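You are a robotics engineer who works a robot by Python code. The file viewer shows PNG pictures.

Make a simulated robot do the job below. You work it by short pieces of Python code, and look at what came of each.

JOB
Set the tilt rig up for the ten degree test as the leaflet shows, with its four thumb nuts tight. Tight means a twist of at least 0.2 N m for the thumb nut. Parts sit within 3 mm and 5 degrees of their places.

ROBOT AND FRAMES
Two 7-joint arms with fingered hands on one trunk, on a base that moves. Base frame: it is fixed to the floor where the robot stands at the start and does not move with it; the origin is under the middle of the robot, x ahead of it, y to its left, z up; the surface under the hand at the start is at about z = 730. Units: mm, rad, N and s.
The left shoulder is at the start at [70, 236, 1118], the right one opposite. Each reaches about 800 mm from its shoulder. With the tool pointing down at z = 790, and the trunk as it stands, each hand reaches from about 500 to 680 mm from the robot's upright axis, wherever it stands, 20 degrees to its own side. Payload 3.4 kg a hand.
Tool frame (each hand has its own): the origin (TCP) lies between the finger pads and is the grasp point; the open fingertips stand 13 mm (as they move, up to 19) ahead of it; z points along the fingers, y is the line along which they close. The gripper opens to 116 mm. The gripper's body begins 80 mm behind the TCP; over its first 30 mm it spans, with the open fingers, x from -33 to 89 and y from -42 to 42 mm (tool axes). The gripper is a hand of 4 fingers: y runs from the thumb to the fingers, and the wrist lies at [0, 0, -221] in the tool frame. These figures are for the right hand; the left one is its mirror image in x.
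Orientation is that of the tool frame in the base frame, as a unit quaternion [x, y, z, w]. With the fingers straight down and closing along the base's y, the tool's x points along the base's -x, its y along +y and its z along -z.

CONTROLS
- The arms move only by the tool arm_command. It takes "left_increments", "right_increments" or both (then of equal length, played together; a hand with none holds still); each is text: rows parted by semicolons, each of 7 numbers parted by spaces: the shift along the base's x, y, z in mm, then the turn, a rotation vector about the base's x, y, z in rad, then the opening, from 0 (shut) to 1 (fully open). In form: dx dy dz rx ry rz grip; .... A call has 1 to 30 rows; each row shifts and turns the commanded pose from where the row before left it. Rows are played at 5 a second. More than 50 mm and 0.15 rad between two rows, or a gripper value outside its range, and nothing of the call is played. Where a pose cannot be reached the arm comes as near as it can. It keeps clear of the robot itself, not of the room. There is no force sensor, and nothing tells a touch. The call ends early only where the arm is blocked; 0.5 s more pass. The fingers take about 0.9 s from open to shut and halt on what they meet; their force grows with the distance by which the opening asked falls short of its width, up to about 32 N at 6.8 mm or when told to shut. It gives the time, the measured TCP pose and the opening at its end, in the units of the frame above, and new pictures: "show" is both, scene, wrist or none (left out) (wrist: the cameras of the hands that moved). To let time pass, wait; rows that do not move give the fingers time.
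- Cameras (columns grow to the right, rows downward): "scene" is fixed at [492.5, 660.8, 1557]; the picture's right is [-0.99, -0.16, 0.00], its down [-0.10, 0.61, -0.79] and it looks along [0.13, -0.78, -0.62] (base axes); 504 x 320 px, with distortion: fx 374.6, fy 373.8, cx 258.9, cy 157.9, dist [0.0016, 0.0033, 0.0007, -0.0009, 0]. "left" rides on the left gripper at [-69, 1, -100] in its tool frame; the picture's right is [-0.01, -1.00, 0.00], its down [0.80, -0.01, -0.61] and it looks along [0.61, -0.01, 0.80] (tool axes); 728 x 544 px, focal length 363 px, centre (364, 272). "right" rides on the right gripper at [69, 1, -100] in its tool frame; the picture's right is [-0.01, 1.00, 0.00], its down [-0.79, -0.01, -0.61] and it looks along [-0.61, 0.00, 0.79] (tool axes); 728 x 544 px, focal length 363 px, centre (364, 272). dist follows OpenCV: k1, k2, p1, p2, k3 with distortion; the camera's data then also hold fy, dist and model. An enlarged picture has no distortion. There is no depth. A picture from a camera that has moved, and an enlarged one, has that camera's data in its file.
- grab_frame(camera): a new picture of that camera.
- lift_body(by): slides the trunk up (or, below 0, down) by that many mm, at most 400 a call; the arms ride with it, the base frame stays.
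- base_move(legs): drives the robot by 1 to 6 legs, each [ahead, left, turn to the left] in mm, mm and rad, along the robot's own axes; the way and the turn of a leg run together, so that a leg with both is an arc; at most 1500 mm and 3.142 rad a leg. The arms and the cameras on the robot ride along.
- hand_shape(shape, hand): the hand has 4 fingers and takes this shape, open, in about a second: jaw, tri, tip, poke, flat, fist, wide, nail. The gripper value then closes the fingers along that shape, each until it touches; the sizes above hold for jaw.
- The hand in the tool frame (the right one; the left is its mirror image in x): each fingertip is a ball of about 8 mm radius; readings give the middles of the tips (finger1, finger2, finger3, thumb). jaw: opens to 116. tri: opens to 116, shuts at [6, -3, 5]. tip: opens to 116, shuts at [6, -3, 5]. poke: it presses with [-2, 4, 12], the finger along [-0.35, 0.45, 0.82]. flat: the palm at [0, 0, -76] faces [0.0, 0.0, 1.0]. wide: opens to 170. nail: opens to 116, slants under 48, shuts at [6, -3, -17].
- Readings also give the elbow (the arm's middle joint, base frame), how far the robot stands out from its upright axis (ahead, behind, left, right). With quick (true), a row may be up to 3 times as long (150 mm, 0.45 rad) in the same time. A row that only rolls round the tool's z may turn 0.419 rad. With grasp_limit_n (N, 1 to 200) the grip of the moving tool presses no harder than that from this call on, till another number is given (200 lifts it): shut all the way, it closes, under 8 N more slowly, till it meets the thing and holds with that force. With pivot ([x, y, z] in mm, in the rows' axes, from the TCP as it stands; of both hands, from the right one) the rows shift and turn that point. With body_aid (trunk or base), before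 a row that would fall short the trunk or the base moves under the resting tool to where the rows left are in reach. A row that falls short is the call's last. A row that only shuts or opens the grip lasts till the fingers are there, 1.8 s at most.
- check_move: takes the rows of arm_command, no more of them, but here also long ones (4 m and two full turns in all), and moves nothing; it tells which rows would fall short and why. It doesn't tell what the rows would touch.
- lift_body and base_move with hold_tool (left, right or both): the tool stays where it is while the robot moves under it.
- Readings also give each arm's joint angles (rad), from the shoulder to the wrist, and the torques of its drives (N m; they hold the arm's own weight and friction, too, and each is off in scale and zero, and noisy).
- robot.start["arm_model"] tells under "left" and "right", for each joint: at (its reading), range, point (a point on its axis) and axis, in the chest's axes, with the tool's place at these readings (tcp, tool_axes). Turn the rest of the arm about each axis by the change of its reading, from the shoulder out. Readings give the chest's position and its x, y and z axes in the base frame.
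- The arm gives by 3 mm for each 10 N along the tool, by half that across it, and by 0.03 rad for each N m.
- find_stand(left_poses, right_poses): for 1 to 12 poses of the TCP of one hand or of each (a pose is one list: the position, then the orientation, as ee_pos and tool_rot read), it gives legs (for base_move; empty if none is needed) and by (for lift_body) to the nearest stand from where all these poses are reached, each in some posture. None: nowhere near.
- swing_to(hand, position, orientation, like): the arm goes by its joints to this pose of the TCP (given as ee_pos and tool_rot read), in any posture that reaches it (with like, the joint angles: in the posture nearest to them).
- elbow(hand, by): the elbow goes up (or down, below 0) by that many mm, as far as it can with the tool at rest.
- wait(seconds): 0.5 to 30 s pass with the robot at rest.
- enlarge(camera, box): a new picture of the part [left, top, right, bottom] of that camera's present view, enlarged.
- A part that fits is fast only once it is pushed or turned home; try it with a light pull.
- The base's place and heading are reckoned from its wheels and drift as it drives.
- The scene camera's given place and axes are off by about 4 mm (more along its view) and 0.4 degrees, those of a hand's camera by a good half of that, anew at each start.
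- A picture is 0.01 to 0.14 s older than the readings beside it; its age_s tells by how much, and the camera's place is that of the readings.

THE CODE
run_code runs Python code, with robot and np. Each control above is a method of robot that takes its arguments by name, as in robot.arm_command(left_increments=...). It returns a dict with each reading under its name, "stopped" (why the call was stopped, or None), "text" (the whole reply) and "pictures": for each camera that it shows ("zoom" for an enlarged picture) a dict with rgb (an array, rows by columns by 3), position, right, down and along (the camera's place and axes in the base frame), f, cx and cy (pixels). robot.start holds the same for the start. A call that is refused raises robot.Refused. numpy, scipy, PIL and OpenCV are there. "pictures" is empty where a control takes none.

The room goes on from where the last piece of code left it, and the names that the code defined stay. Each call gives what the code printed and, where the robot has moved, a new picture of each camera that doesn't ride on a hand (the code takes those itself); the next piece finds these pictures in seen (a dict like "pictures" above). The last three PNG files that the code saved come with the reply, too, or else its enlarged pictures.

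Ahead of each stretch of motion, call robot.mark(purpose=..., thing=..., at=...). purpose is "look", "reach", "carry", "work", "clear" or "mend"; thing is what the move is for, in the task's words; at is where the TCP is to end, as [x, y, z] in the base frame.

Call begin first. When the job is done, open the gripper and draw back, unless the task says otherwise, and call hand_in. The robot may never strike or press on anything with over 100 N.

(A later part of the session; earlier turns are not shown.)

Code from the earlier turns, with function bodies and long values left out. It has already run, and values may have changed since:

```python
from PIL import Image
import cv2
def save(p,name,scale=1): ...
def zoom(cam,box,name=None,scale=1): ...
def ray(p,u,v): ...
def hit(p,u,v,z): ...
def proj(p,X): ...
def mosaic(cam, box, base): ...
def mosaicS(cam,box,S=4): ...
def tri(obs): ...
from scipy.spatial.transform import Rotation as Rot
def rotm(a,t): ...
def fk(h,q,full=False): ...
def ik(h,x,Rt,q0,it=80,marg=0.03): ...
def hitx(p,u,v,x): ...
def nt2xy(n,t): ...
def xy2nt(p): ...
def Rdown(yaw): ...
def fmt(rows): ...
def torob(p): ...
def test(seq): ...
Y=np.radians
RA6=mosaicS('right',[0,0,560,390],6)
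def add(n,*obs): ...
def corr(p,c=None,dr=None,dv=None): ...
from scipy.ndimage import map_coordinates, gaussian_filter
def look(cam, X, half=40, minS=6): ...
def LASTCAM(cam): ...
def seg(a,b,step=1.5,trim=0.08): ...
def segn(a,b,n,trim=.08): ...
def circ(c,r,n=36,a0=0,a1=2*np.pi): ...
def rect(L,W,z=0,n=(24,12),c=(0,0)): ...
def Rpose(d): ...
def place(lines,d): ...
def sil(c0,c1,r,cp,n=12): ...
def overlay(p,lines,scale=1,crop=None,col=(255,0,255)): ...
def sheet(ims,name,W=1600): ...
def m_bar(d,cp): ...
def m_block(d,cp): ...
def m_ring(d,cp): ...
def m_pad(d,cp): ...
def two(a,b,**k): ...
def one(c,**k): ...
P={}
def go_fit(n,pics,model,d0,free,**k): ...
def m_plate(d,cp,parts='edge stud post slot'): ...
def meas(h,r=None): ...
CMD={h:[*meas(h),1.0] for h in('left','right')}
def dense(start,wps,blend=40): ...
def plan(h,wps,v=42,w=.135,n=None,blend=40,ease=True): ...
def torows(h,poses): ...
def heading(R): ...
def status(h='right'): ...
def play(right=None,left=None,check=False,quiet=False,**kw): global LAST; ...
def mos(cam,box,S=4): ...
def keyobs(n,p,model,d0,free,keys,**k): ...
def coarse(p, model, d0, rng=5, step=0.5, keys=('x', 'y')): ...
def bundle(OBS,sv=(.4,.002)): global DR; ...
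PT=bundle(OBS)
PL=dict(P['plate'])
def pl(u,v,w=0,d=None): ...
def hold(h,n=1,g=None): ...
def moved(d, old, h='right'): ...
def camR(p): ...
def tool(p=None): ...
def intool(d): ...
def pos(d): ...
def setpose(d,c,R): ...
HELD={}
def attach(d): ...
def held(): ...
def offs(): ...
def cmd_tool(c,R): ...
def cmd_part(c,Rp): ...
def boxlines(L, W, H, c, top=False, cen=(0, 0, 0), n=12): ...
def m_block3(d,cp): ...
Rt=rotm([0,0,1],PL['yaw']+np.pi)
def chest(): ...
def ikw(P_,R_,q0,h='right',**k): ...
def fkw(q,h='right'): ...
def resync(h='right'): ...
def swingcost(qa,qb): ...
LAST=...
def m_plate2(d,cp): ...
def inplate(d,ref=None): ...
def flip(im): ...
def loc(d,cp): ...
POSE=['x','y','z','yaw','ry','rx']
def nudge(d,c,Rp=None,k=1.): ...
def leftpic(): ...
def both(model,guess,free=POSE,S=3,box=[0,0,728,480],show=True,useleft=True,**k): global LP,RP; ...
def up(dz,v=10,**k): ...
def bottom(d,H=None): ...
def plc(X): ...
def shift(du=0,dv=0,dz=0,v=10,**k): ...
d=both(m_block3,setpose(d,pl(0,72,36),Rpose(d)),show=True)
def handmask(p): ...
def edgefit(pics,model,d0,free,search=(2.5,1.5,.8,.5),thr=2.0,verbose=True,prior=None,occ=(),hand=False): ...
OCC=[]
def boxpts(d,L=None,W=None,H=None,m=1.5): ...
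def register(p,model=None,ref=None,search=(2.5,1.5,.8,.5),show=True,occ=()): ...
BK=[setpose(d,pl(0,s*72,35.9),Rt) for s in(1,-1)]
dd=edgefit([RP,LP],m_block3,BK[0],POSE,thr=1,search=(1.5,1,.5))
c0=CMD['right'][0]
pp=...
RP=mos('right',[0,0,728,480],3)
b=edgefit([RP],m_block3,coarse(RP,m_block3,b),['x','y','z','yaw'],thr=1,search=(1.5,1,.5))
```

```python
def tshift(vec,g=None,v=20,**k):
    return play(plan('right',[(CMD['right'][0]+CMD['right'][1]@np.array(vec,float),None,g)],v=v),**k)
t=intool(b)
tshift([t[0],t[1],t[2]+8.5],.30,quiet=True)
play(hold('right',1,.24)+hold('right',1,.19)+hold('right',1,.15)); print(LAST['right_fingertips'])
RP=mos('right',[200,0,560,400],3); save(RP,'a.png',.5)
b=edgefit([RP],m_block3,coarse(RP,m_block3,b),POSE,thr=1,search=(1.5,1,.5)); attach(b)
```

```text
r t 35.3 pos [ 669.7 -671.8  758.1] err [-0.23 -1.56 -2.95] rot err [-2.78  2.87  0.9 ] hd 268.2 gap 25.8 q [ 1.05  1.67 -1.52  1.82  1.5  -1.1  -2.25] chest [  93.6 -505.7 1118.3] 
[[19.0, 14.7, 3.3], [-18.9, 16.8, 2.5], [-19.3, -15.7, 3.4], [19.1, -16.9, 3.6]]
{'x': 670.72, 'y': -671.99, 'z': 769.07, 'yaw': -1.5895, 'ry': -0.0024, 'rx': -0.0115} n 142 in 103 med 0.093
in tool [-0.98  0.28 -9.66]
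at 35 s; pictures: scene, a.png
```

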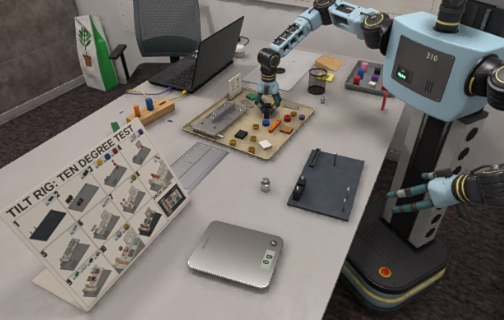

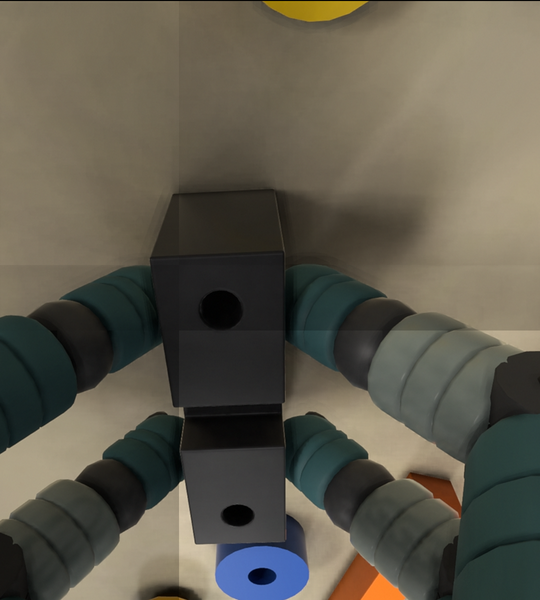

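```python
def cmd_part(c,Rp):
    R=Rp@HELD['R'].T; return np.array(c)-R@HELD['t'],R
b=edgefit([RP],m_block3,b,POSE,thr=1,search=(2,1.5,1,.5)); attach(b)
Rt2=rotm([0,0,1],PL['yaw'])
c,R=cmd_part(pl(0,-72,PL['sh']+35.8+4),Rt2); print(c,heading(R))
robot.mark(purpose='carry',thing='second bearing block',at=list(c-[0,0,56]))
c0=CMD['right'][0]
pp=plan('right',[(c0+[0,0,95],),([570,-420,865],Rdown(Y(262))),(c+[0,0,35],R),(c,R)],blend=45)
if play(pp,check=True): play(pp)
d=both(m_block3,setpose(b,pl(0,-72,PL['sh']+39.8),Rt2)); print(plc(bottom(d)))
```

```text
{'x': 671.39, 'y': -671.91, 'z': 769.0, 'yaw': -1.5616, 'ry': -0.0018, 'rx': -0.0049} n 180 in 155 med 0.041
in tool [-1.07 -0.39 -9.6 ]
[ 353.53 -172.26  824.97] 256.18893013166667
19 rows: every row is in reach
right 
r t 40.2 pos [ 352.5 -173.   825.6] err [-1.03 -0.74  0.63] rot err [-5.54  3.4   0.05] hd 256.2 gap 25.8 q [ 1.27 -0.03 -1.47  1.39  1.26 -1.62 -0.82] chest [  93.  -504.  1118.9] 
reg right [-1.22  0.58  0.59  0.21  1.39 -0.93]
{'x': 352.75, 'y': -171.02, 'z': 834.75, 'yaw': -1.7727, 'ry': -0.0126, 'rx': 0.0044} n 180 in 167 med 0.050
 right [ -0.01 -73.41  92.42] [ -1.43 -12.62   4.42]
reg left [-0.63 -0.1   2.67  2.64  2.4   1.4 ]
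{'x': 352.76, 'y': -171.06, 'z': 834.79, 'yaw': -1.7725, 'ry': -0.0104, 'rx': 0.0008} n 295 in 241 med 0.078
 both [  0.03 -73.4   92.45] [ -1.25 -10.39   0.77]
[  0.4  -73.38  56.66]
at 40 s; pictures: scene, a.png
```

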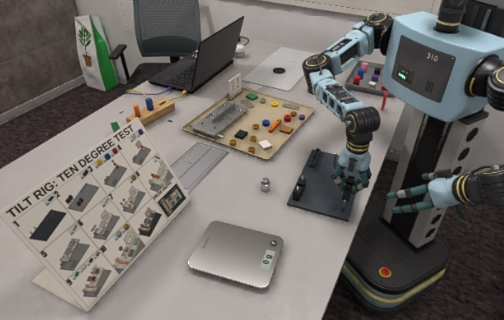

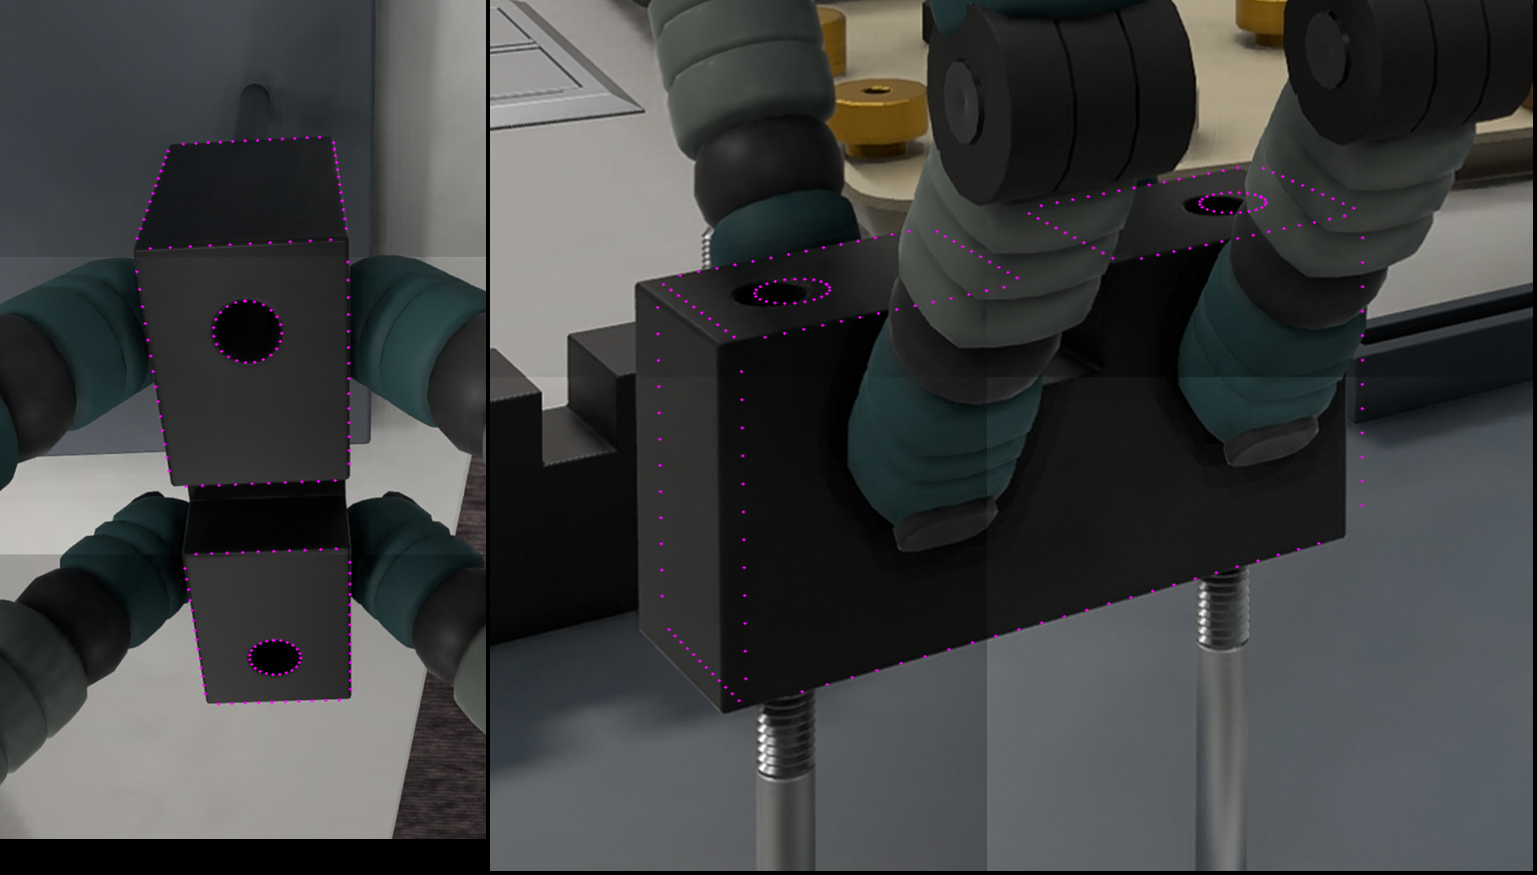

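```python
def scoreshift(p,lines,shifts,hand=True,occ=()):
    q=corr(p)
    if 'gx' not in p:
        im=gaussian_filter(np.sqrt(np.asarray(p['rgb'],'f4'))*16,(2,2,0)); p['gy'],p['gx']=np.gradient(im,axis=(0,1))
    gx,gy=p['gx'],p['gy']; X=np.vstack(lines); tg=np.vstack([np.gradient(proj(q,l),axis=0) for l in lines]); tg/=np.linalg.norm(tg,axis=1)[:,None]+1e-9
    mk=handmask(q) if hand else np.zeros(gx[::4,::4].shape[:2],'uint8')
    for O in occ:
        if ((np.array(O)-q['position'])@q['along']).min()>10: cv2.fillConvexPoly(mk,cv2.convexHull(np.round(proj(q,O)/4).astype('int32')),1)
    uv=proj(q,X); ins=((X-q['position'])@q['along']>20)&(uv>5).all(1)&(uv[:,0]<gx.shape[1]-6)&(uv[:,1]<gx.shape[0]-6); ii=np.where(ins[:,None],uv/4,0).astype(int); ins&=mk[ii[:,1],ii[:,0]]==0
    X=X[ins];tg=tg[ins]; out=[]
    for s in shifts:
        uv=np.round(proj(q,X+s)).astype(int); u=np.clip(uv[:,0],0,gx.shape[1]-1); v=np.clip(uv[:,1],0,gx.shape[0]-1)
        out.append(np.sqrt(np.minimum(8,np.linalg.norm(-gx[v,u]*tg[:,1:2]+gy[v,u]*tg[:,0:1],axis=1))).sum())
    return np.array(out)
GRID=np.array([[a,b_,c_] for a in np.arange(-4,4.01,.4) for b_ in np.arange(-4,4.01,.4) for c_ in np.arange(-2.4,2.41,.4)])
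def m_scene(d,cp): return m_plate2(d,cp)+EXTRA(d,cp)
def EXTRA(d,cp): return []
def joint(model,guess,free=POSE,lmodel=None,occf=boxpts,box=[0,0,728,480],fresh=True,name='a.png',rprior=None,lsearch=(1,.7,.5),rng=4):
    # part relative to the right camera first; then one rigid shift from plate-in-right and part-in-left
    global RP,LP,LDV
    lmodel=lmodel or model
    if fresh: RP=mos('right',box,3); LP=leftpic()
    RP.pop('dv',None)
    dr=edgefit([RP],model,coarse(RP,model,guess,rng),free,thr=1,search=(1.5,1,.7,.5),prior=rprior)
    register(LP,model=m_scene,occ=[occf(dr)]); LDV=LP['dv'].copy()
    cr=corr(RP)['position']; cl=corr(LP)['position']
    sR=scoreshift(RP,m_scene(PL,cr),-GRID,occ=OCC+[occf(dr)]); sL=scoreshift(LP,lmodel(dr,cl),GRID)
    s=GRID[(sR+sL-.5*(GRID**2).sum(1)).argmax()]
    def mj(e,cp):
        if np.linalg.norm(cp-cr)>1: return lmodel(e,cp)
        T=Rpose(dr)@Rpose(e).T; rf=e.get('ref',e); T0=Rpose(dr)@Rpose(rf).T
        return [(l-pos(e))@T.T+pos(dr) for l in m_scene(PL,T0.T@(cp-pos(dr))+pos(rf))]
    RP['occ']=OCC+[occf(dr)]; LP['occ']=[]
    d=edgefit2([RP,LP],mj,setpose(dr,pos(dr)+s,Rpose(dr)),POSE,thr=1,search=lsearch,prior=dict(x=2,y=2,z=2,yaw=.004,rx=.004,ry=.004))
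    print(' shift',pos(d)-pos(dr),'pose',*inplate(d))
    ims=[overlay(RP,model(dr,cr)+mj(d,cr),.45),flip(overlay(LP,lmodel(d,cl),1.1,130))]
    sheet(ims,name,2200); JT.update(dr=dr,d=d)
    return d
JT={}
import types
src_fit=edgefit
def edgefit2(pics,model,d0,free,**k):
    global handmask
    hm=handmask
    def hm2(q):
        mk=hm(q)
        for O in q.get('occ',()):
            if ((np.array(O)-q['position'])@q['along']).min()>10: cv2.fillConvexPoly(mk,cv2.convexHull(np.round(proj(q,O)/4).astype('int32')),1)
        return mk
    handmask=hm2
    try: return edgefit(pics,model,d0,free,hand=True,**k)
    finally: handmask=hm
d=joint(m_block3,d,fresh=False); print(plc(bottom(d)))
sheet([flip(overlay(LP,m_scene(PL,corr(LP)['position']),.8))],'b.png')
```

```text
{'x': 354.03, 'y': -171.6, 'z': 834.17, 'yaw': -1.7718, 'ry': -0.0125, 'rx': 0.0058} n 180 in 167 med 0.050
reg left [-0.67 -0.05  2.76  2.73  2.49  1.42]
{'x': 353.13, 'y': -168.71, 'z': 834.92, 'yaw': -1.774, 'ry': -0.0075, 'rx': 0.0045} n 213 in 179 med 0.091
 shift [-0.9   2.88  0.75] pose [ -2.35 -73.51  92.59] [-2.68 -7.46  4.5 ]
[ -2.08 -73.35  56.79]
at 40 s; pictures: a.png, b.png
```

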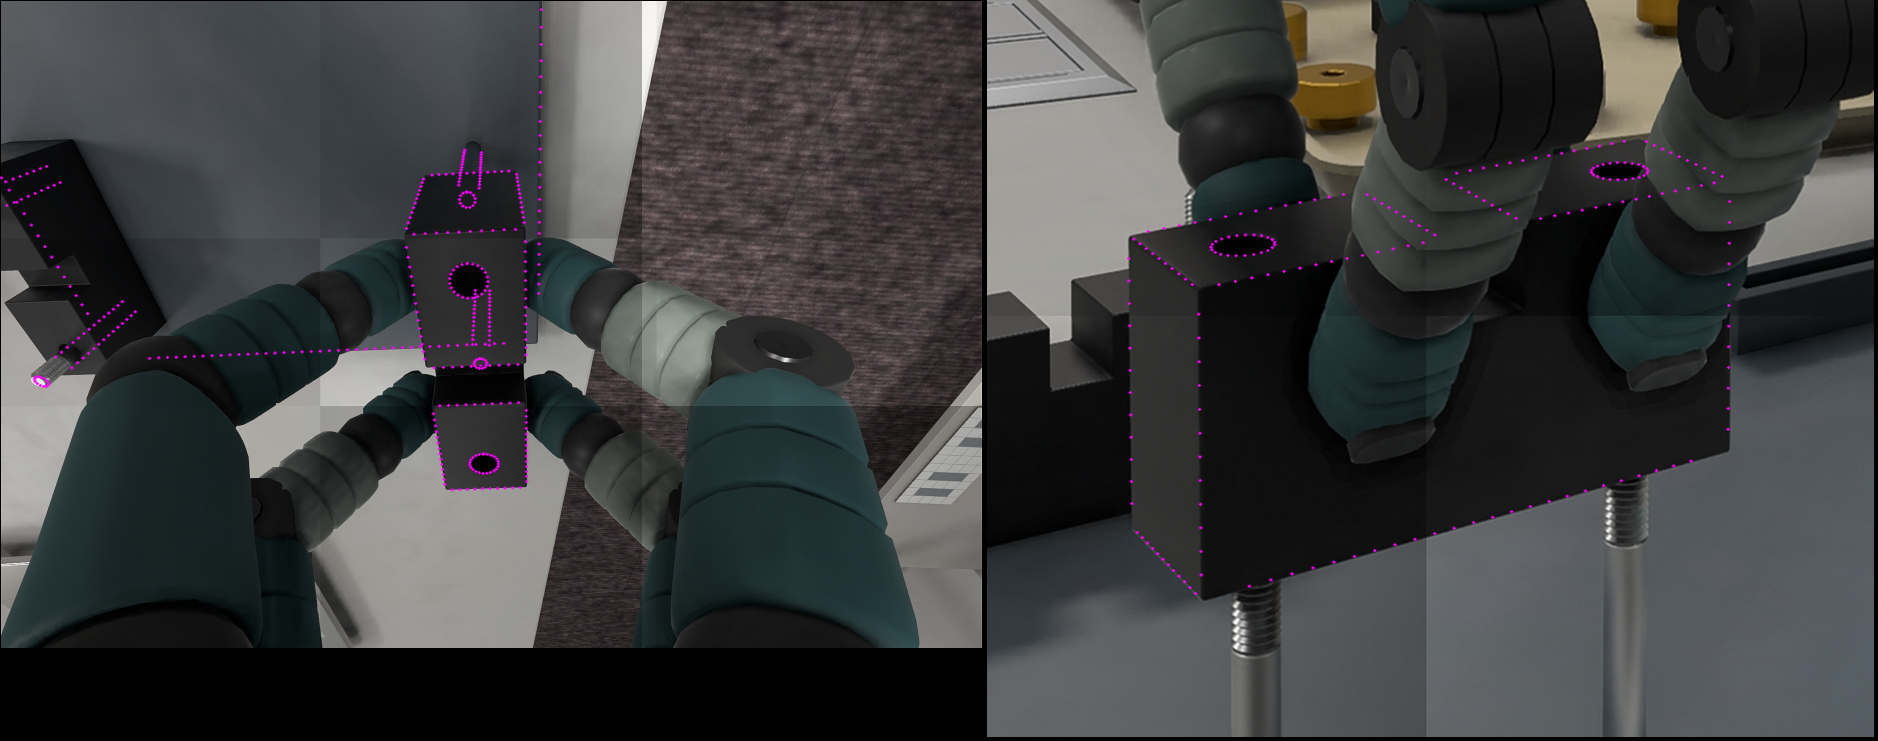

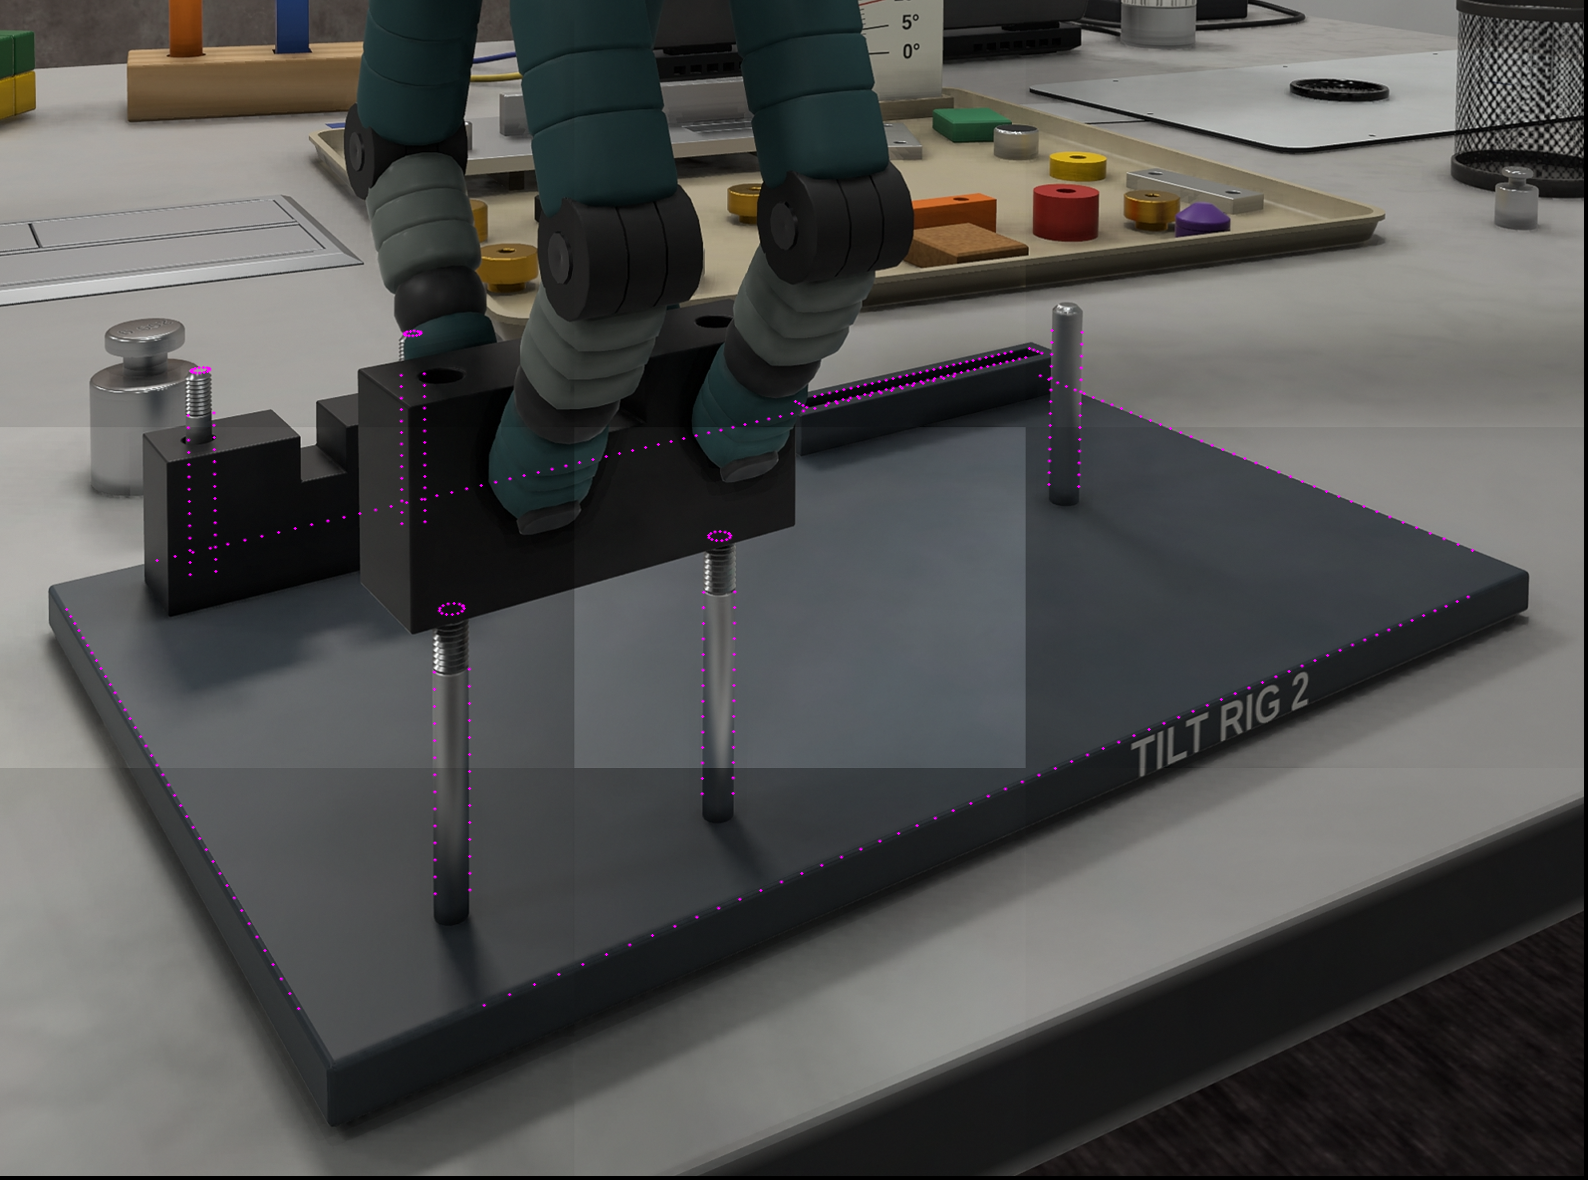

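```python
def mosaicS(cam,box,S=4):
    base=robot.grab_frame(camera=cam)['pictures'][cam]
    l,t,r_,b=[int(x) for x in box]; Hh,Ww=base['rgb'].shape[:2]; W=Ww//S; H=Hh//S
    acc=np.zeros(((b-t)*S,(r_-l)*S,3),'f4'); wt=np.zeros(acc.shape[:2],'f4')
    def starts(a,b_,w,mx):
        a=max(0,a-1); b_=min(mx,b_+1); n=max(1,int(np.ceil((b_-a-8)/(w-8)))); return sorted({int(np.clip(round(s),0,mx-w)) for s in np.linspace(a,b_-w,n)})
    xn=((l+(np.arange(acc.shape[1])+.5)/S-base['cx'])/base['f']); yn=((t+(np.arange(acc.shape[0])+.5)/S-base['cy'])/base['f'])
    B=np.asarray(base['rgb'],'f4')
    for x in starts(l,r_,W,Ww):
        for y in starts(t,b,H,Hh):
            p=zoom(cam,[x,y,x+W,y+H]); Z=np.asarray(p['rgb'],'f4')
            Z=Z*np.clip(B[y:y+H,x:x+W].mean((0,1))/Z.mean((0,1)),.4,2.5)
            mu=(p['cx']+p['f']*xn-.5).astype('f4'); mv=(p['cy']+p['f']*yn-.5).astype('f4')
            iu=np.where((mu>=0)&(mu<=Z.shape[1]-1))[0]; iv=np.where((mv>=0)&(mv<=Z.shape[0]-1))[0]
            if not len(iu) or not len(iv): continue
            MU,MV=np.meshgrid(mu[iu],mv[iv]); w=(np.minimum(np.minimum(MU,Z.shape[1]-1-MU),40)+.01)*(np.minimum(np.minimum(MV,Z.shape[0]-1-MV),40)+.01)
            sl=(slice(iv[0],iv[-1]+1),slice(iu[0],iu[-1]+1)); acc[sl]+=cv2.remap(Z,MU,MV,cv2.INTER_CUBIC,borderMode=cv2.BORDER_REPLICATE)*w[...,None]; wt[sl]+=w
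    q=dict(base); q['rgb']=np.clip(acc/np.maximum(wt,1e-6)[...,None],0,255).astype('uint8'); q['f']=base['f']*S; q['cx']=(base['cx']-l)*S-.5; q['cy']=(base['cy']-t)*S-.5; q.pop('fy',None)
    return q
def EXTRA(d,cp): return []
def enter(e,dz,v=5):
    c0=CMD['right'][0]; s=Rpose(PL)@[e[0],e[1],0]
    return play(plan('right',[(c0+s-[0,0,1.],),(c0+s-[0,0,dz],)],v=v,blend=.5,ease=False))
e=np.array([0,-72,0])-plc(bottom(d))
enter(e,8.5,v=3.5)
d=joint(m_block3,setpose(JT['dr'],pos(JT['dr'])+Rpose(PL)@[e[0],e[1],-8.5],Rpose(JT['dr']))); print(plc(bottom(d)))
```

```text
r t 41.3 pos [ 355.5 -174.1  818.4] err [1.07 0.47 1.93] rot err [-6.78  4.98 -1.53] hd 256.1 gap 25.8 q [ 1.26 -0.01 -1.48  1.4   1.25 -1.61 -0.82] chest [  93.4 -502.8 1120. ] 
{'x': 355.73, 'y': -174.11, 'z': 826.08, 'yaw': -1.7709, 'ry': -0.0106, 'rx': -0.0091} n 180 in 164 med 0.056
reg left [-0.7   0.01  2.88  2.82  2.57  1.36]
{'x': 355.86, 'y': -172.04, 'z': 827.05, 'yaw': -1.7695, 'ry': -0.0075, 'rx': -0.0143} n 208 in 177 med 0.096
 shift [0.13 2.07 0.97] pose [  0.36 -70.16  84.71] [  1.8   -7.54 -14.27]
[  0.63 -70.67  48.92]
at 41 s; pictures: scene, a.png
```

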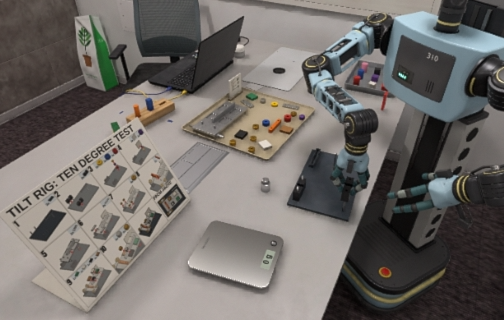

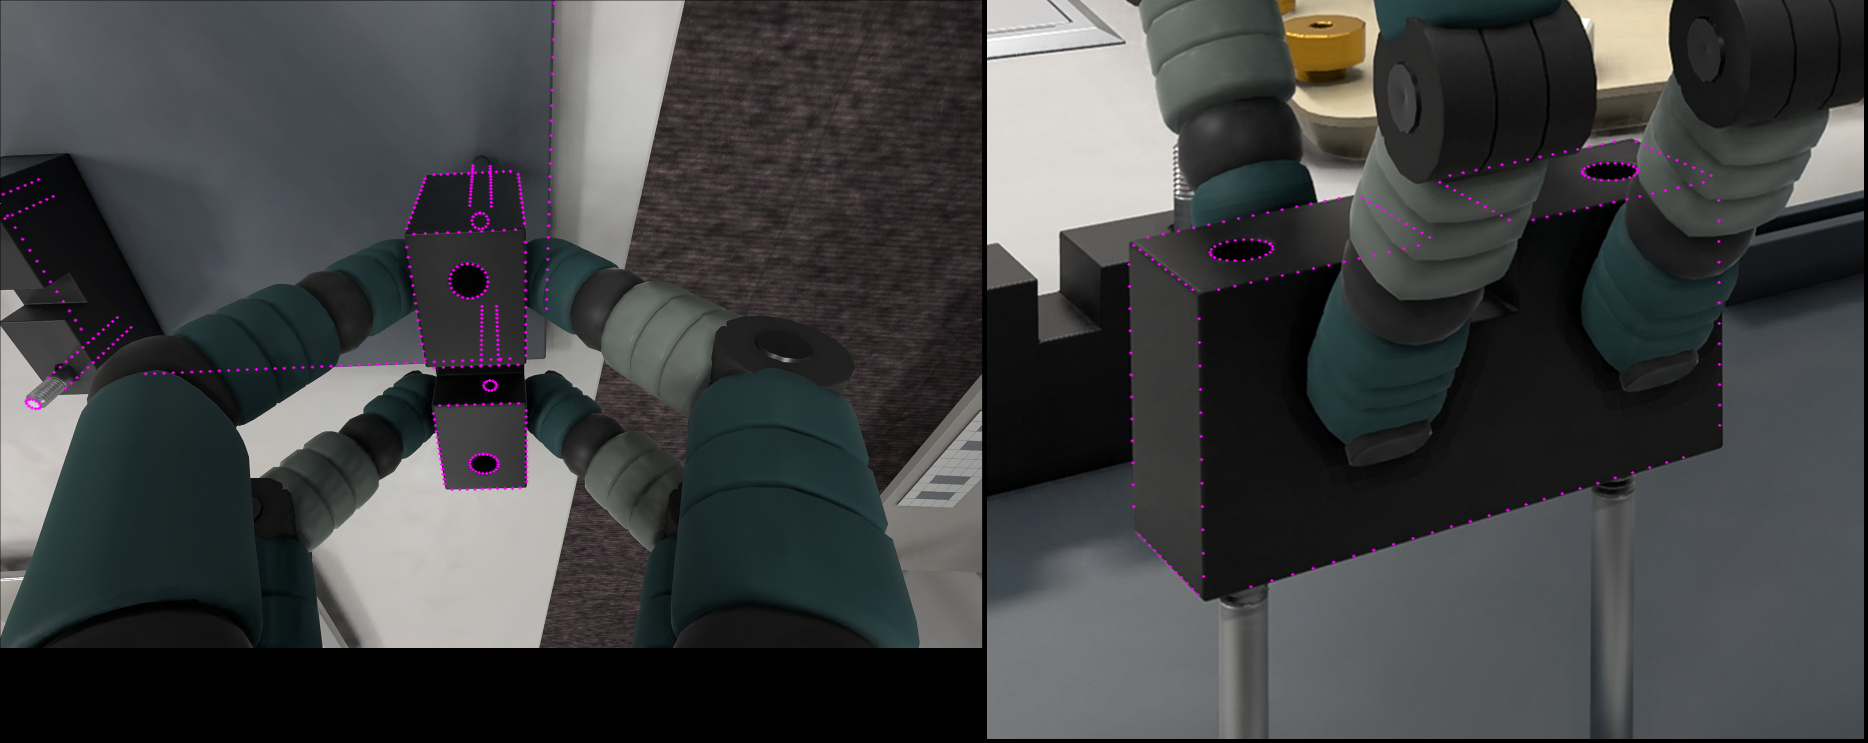

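```python
c0=CMD['right'][0]
play(plan('right',[(c0+Rpose(PL)@[-.3,-.7,-10],),(c0+Rpose(PL)@[-.3,-.8,-48.9],)],v=10,blend=3))
d=joint(m_block3,setpose(JT['dr'],pos(JT['dr'])+[0,0,-49],Rpose(JT['dr']))); print(plc(bottom(d)))
```

```text
r t 43.2 pos [ 352.4 -174.5  769. ] err [-1.31 -0.38  1.43] rot err [-5.54  3.4  -1.53] hd 256.1 gap 25.6 q [ 1.18 -0.03 -1.54  1.34  1.18 -1.52 -0.85] chest [  93.9 -502.6 1120. ] 
{'x': 353.57, 'y': -174.08, 'z': 777.17, 'yaw': -1.7743, 'ry': -0.0024, 'rx': -0.0006} n 178 in 155 med 0.061
reg left [ 0.49  1.2   2.06  0.98  2.47 -1.74]
{'x': 353.73, 'y': -171.41, 'z': 778.4, 'yaw': -1.7758, 'ry': -0.0005, 'rx': -0.0026} n 184 in 147 med 0.083
 shift [0.16 2.67 1.23] pose [  0.17 -72.38  36.07] [-4.57 -0.51 -2.64]
[  0.18 -72.48   0.27]
at 43 s; pictures: scene, a.png
```

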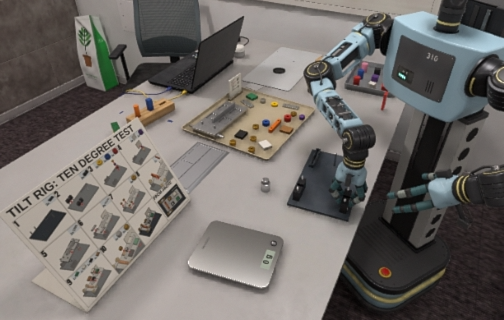

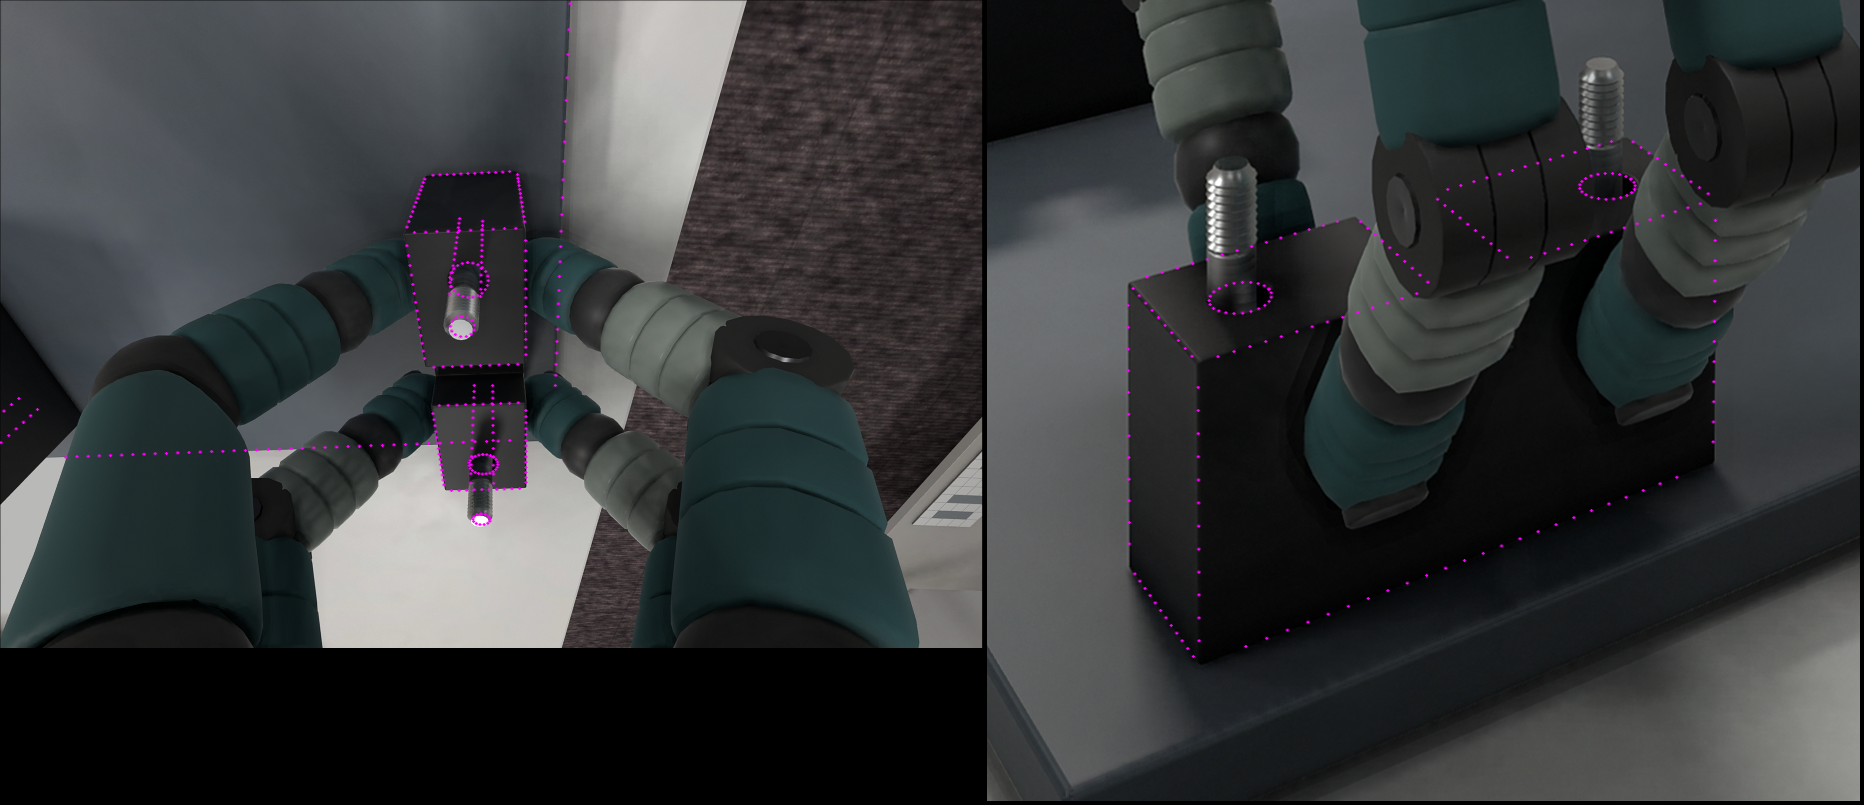

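```python
BK[1]=d; OCC.append(boxpts(BK[1])); PLOFF=np.array([-.1,-2.4,-.9])
robot.mark(purpose='clear',thing='second bearing block',at=list(CMD['right'][0]+[0,0,85]))
play(hold('right',1,.34),quiet=True)
robot.mark(purpose='reach',thing='red spacer ring',at=[582,-639,750])
c0=CMD['right'][0]
pp=plan('right',[(c0+[0,0,85],),([540,-420,860],Rdown(Y(225)),.7),([590,-610,845],Rdown(Y(200)),1.)],blend=45)
if play(pp,check=True):
    play(pp)
    LAST=robot.hand_shape(shape='tri',hand='right'); print(LAST['text']); CMD['right'][2]=1.
RP=mos('right',[0,0,728,544],2); save(RP,'a.png',.8)
```

```text
16 rows: every row is in reach
right 
r t 48.1 pos [ 588.9 -611.5  842.5] err [-1.1 -1.5 -2.5] rot err [ 0.    0.   -1.34] hd 199.9 gap 115.7 q [ 1.02  1.8  -1.27  2.26  1.51 -1.31 -0.74] chest [  94.3 -505.1 1118.5] 
clock: 49.0
left_ee_pos: [212.6, -71.6, 914.7]
left_tool_rot: [0.837, -0.358, 0.38, 0.163]
left_finger_gap: 115.8
left_shape: jaw
left_fingertips: [[-19.6, 65.3, 4.6], [19.2, 66.2, 5.3], [19.6, -66.1, 5.3], [-19.2, -66.8, 5.9]]
left_joint angles: [1.045, 1.691, -1.272, 2.058, -0.749, 1.079, 0.129]
left_joint torques: [5.17, 4.38, 5.67, -0.13, 0.58, 0.0, 0.05]
left_elbow: [-176.4, -67.8, 1128.6]
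right_ee_pos: [588.7, -611.6, 842.8]
right_tool_rot: [-0.174, 0.985, 0.001, 0.0]
right_finger_gap: 115.7
right_shape: tri
right_fingertips: [[19.4, 66.1, 4.7], [-19.7, 67.0, 4.9], [-19.2, -66.0, 4.6], [17.9, -66.6, 4.8]]
right_joint angles: [1.023, 1.799, -1.271, 2.265, 1.511, -1.312, -0.742]
right_joint torques: [3.24, 4.04, 5.42, 0.11, 0.05, -0.02, 0.06]
right_elbow: [451.1, -873.2, 1143.9]
trunk travel left (down, up): [-625.0, 315.0]
robot x, y, heading: [94.9, -504.5, 0.681]
stands out: [446.0, 263.0, 572.0, 573.0]
chest position: [94.3, -505.2, 1118.5]
chest axes: [[0.7736, 0.6337, -0.0012], [-0.6337, 0.7736, 0.0], [0.001, 0.0008, 1.0]]
at 49 s; pictures: scene, a.png
```

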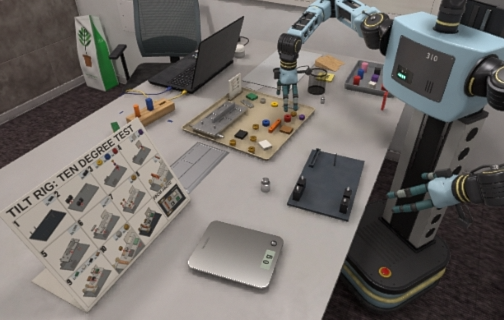

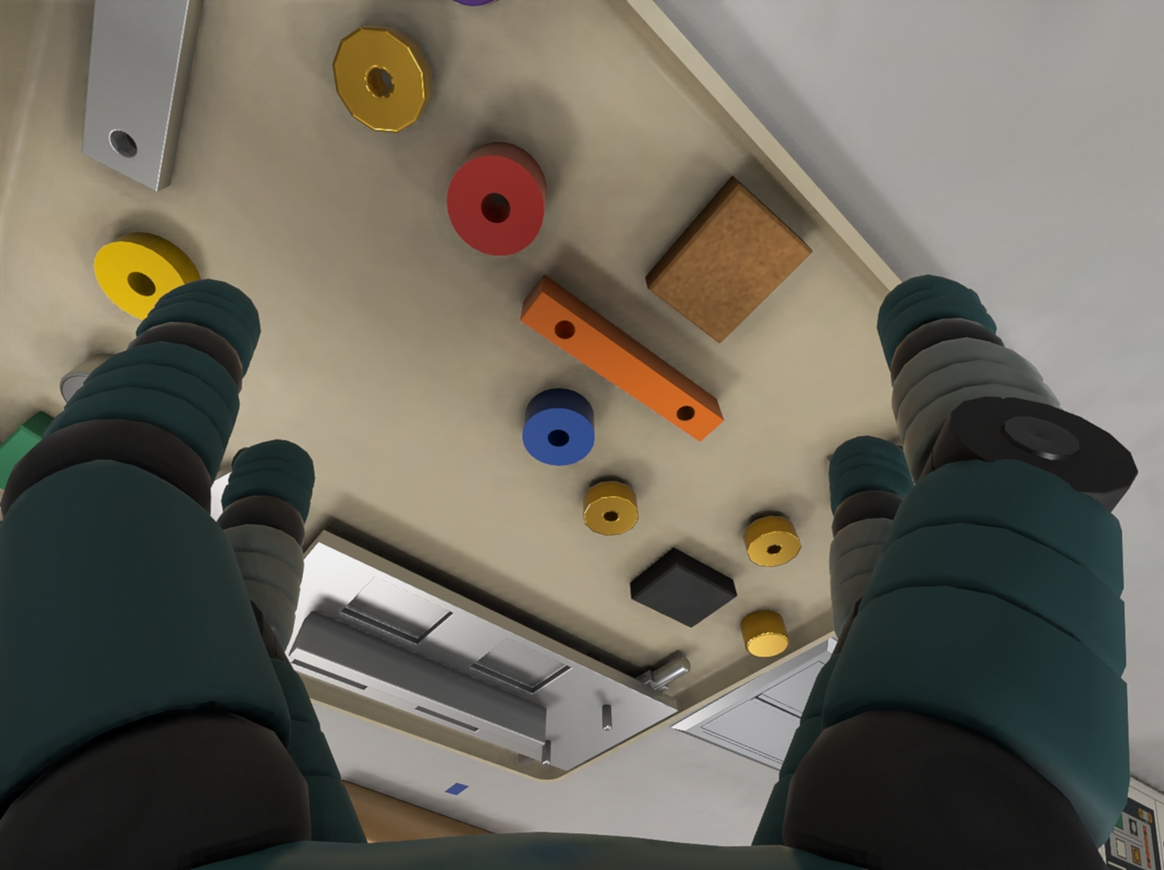

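```python
def m_cyl(d,cp):
    c=loc(d,cp); a=np.arctan2(c[1],c[0]); hw=np.arccos(min(.99,d['r']/max(1e-3,np.hypot(c[0],c[1]))))
    L=[circ([0,0,0],d['r'],48)]+([circ([0,0,0],d['hr'],24)] if d.get('hr') else [])+[circ([0,0,-d['H']],d['r'],24,a-hw*.95,a+hw*.95)]
    if np.hypot(c[0],c[1])>2*d['r']: L+=sil([0,0,-1],[0,0,-d['H']+1],d['r'],c,8)
    return place(L,d)
def cylpts(d): return place([np.vstack([circ([0,0,z],d['r']+1.5,16) for z in(1.5,-d['H']-1.5)])],d)[0]
RP=mos('right',[0,0,728,480],3); ims=[]
for n,z,H in(('red',753,20),('blue',748,15),('yel',743,10)):
    g=one(PT[n],r=14.95,hr=4.5,H=H,yaw=0); g['z']=z
    g=edgefit([RP],m_cyl,coarse(RP,m_cyl,g),['x','y','z','H'],search=(1.5,1,.5),hand=True); P[n]=g; ims.append(overlay(RP,m_cyl(g,corr(RP)['position']),1.5,30))
sheet(ims,'a.png')
g=P['red']; Rg=Rdown(Y(200))
play(plan('right',[(np.r_[pos(g)[:2],800]-Rg@[6,-3,0],Rg,.42)]))
print(LAST['right_fingertips'])
RP=mos('right',[0,0,728,544],2); save(RP,'b.png',.8)
lz=look('left',pos(g)+[0,0,50],70); Image.fromarray(lz['rgb'][::-1,::-1]).resize((1092,816)).save('c.png')
```

```text
{'x': 583.06, 'y': -640.6, 'z': 751.49, 'H': 20.35} n 112 in 105 med 0.029
{'x': 665.45, 'y': -593.01, 'z': 746.01, 'H': 14.81} n 112 in 105 med 0.029
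{'x': 653.95, 'y': -752.52, 'z': 740.36, 'H': 9.89} n 82 in 78 med 0.052
r t 51.1 pos [ 588.1 -635.2  799.4] err [ 0.43  0.53 -0.6 ] rot err [0.   0.   0.63] hd 200.0 gap 48.1 q [ 1.    1.83 -1.42  2.23  1.43 -1.17 -0.79] chest [  94.3 -505.2 1118.2] 
[[18.9, 32.4, 4.3], [-18.5, 31.4, 3.8], [-19.1, -31.9, 4.3], [18.2, -32.4, 4.8]]
at 51 s; pictures: scene, a.png, b.png, c.png
```

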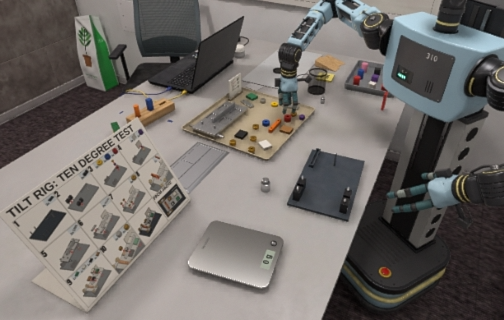

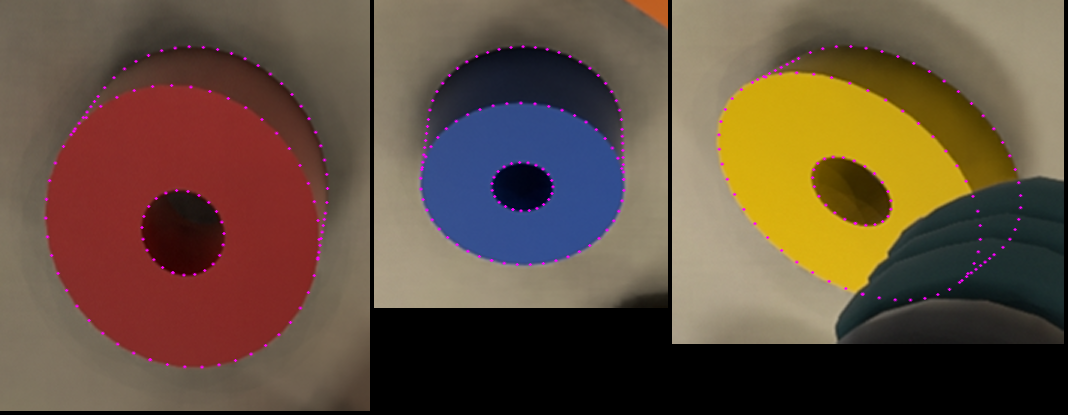

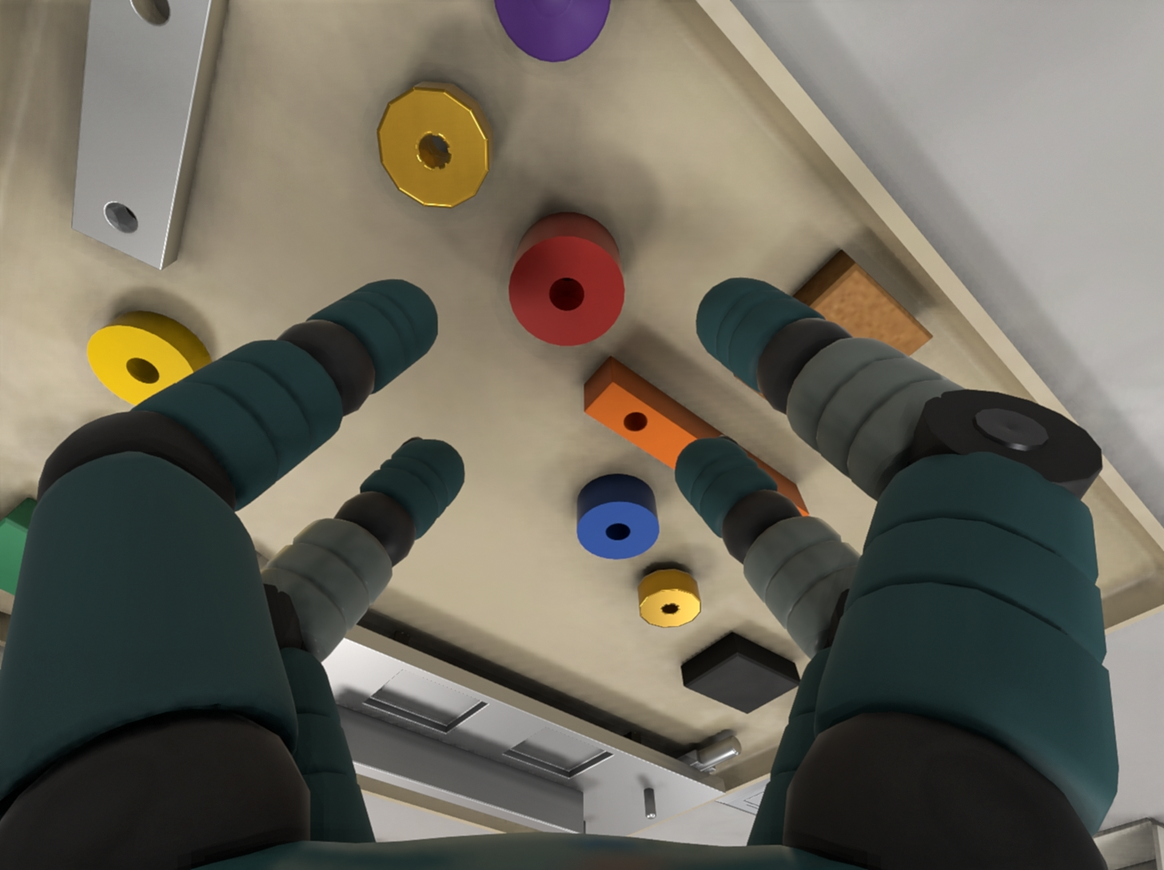

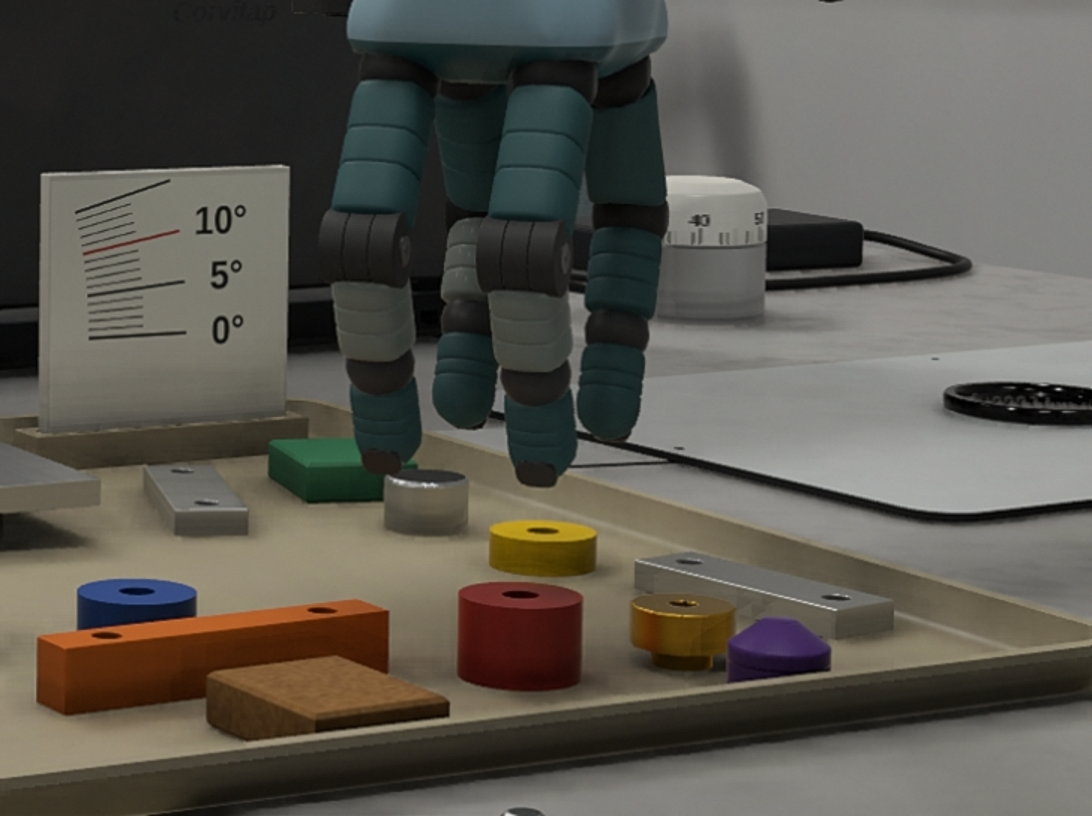

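```python
tshift([0,0,10],.30); print(LAST['right_fingertips'])
RP=mos('right',[150,50,600,420],2); save(RP,'b.png',.8)
```

```text
r t 52.1 pos [ 589.  -636.1  789.5] err [ 1.33 -0.37 -0.5 ] rot err [1.97 0.35 0.63] hd 200.0 gap 33.3 q [ 0.98  1.81 -1.43  2.22  1.41 -1.14 -0.78] chest [  94.2 -505.3 1118.2] 
[[19.0, 23.9, 5.2], [-18.8, 24.0, 5.4], [-18.8, -24.0, 5.0], [18.3, -24.6, 3.9]]
at 52 s; pictures: scene, b.png
```

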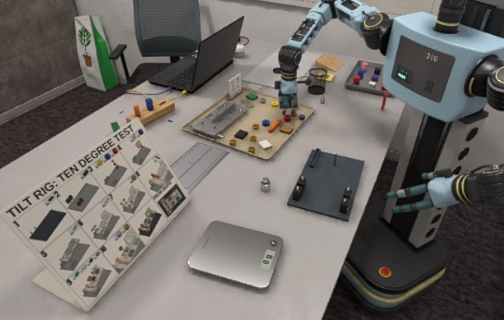

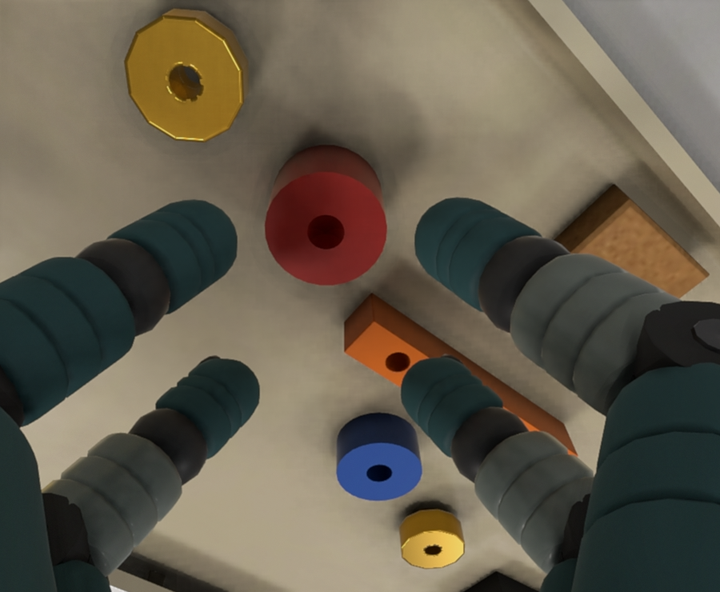

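```python
for gg in (.20,.12):
    play(hold('right',1,gg),quiet=True); print(gg,LAST['right_finger_gap'],LAST['right_fingertips'])
RP=mos('right',[150,50,600,420],2); save(RP,'b.png',.8)
```

```text
0.2 21.7 [[19.0, 13.5, 3.1], [-19.0, 13.2, 2.1], [-18.9, -13.1, 2.5], [17.6, -16.6, 3.3]]
0.12 13.0 [[19.3, 13.2, 4.4], [-18.8, 12.9, 4.2], [-19.4, -14.4, 4.6], [17.7, -15.1, 5.4]]
at 54 s; pictures: scene, b.png
```

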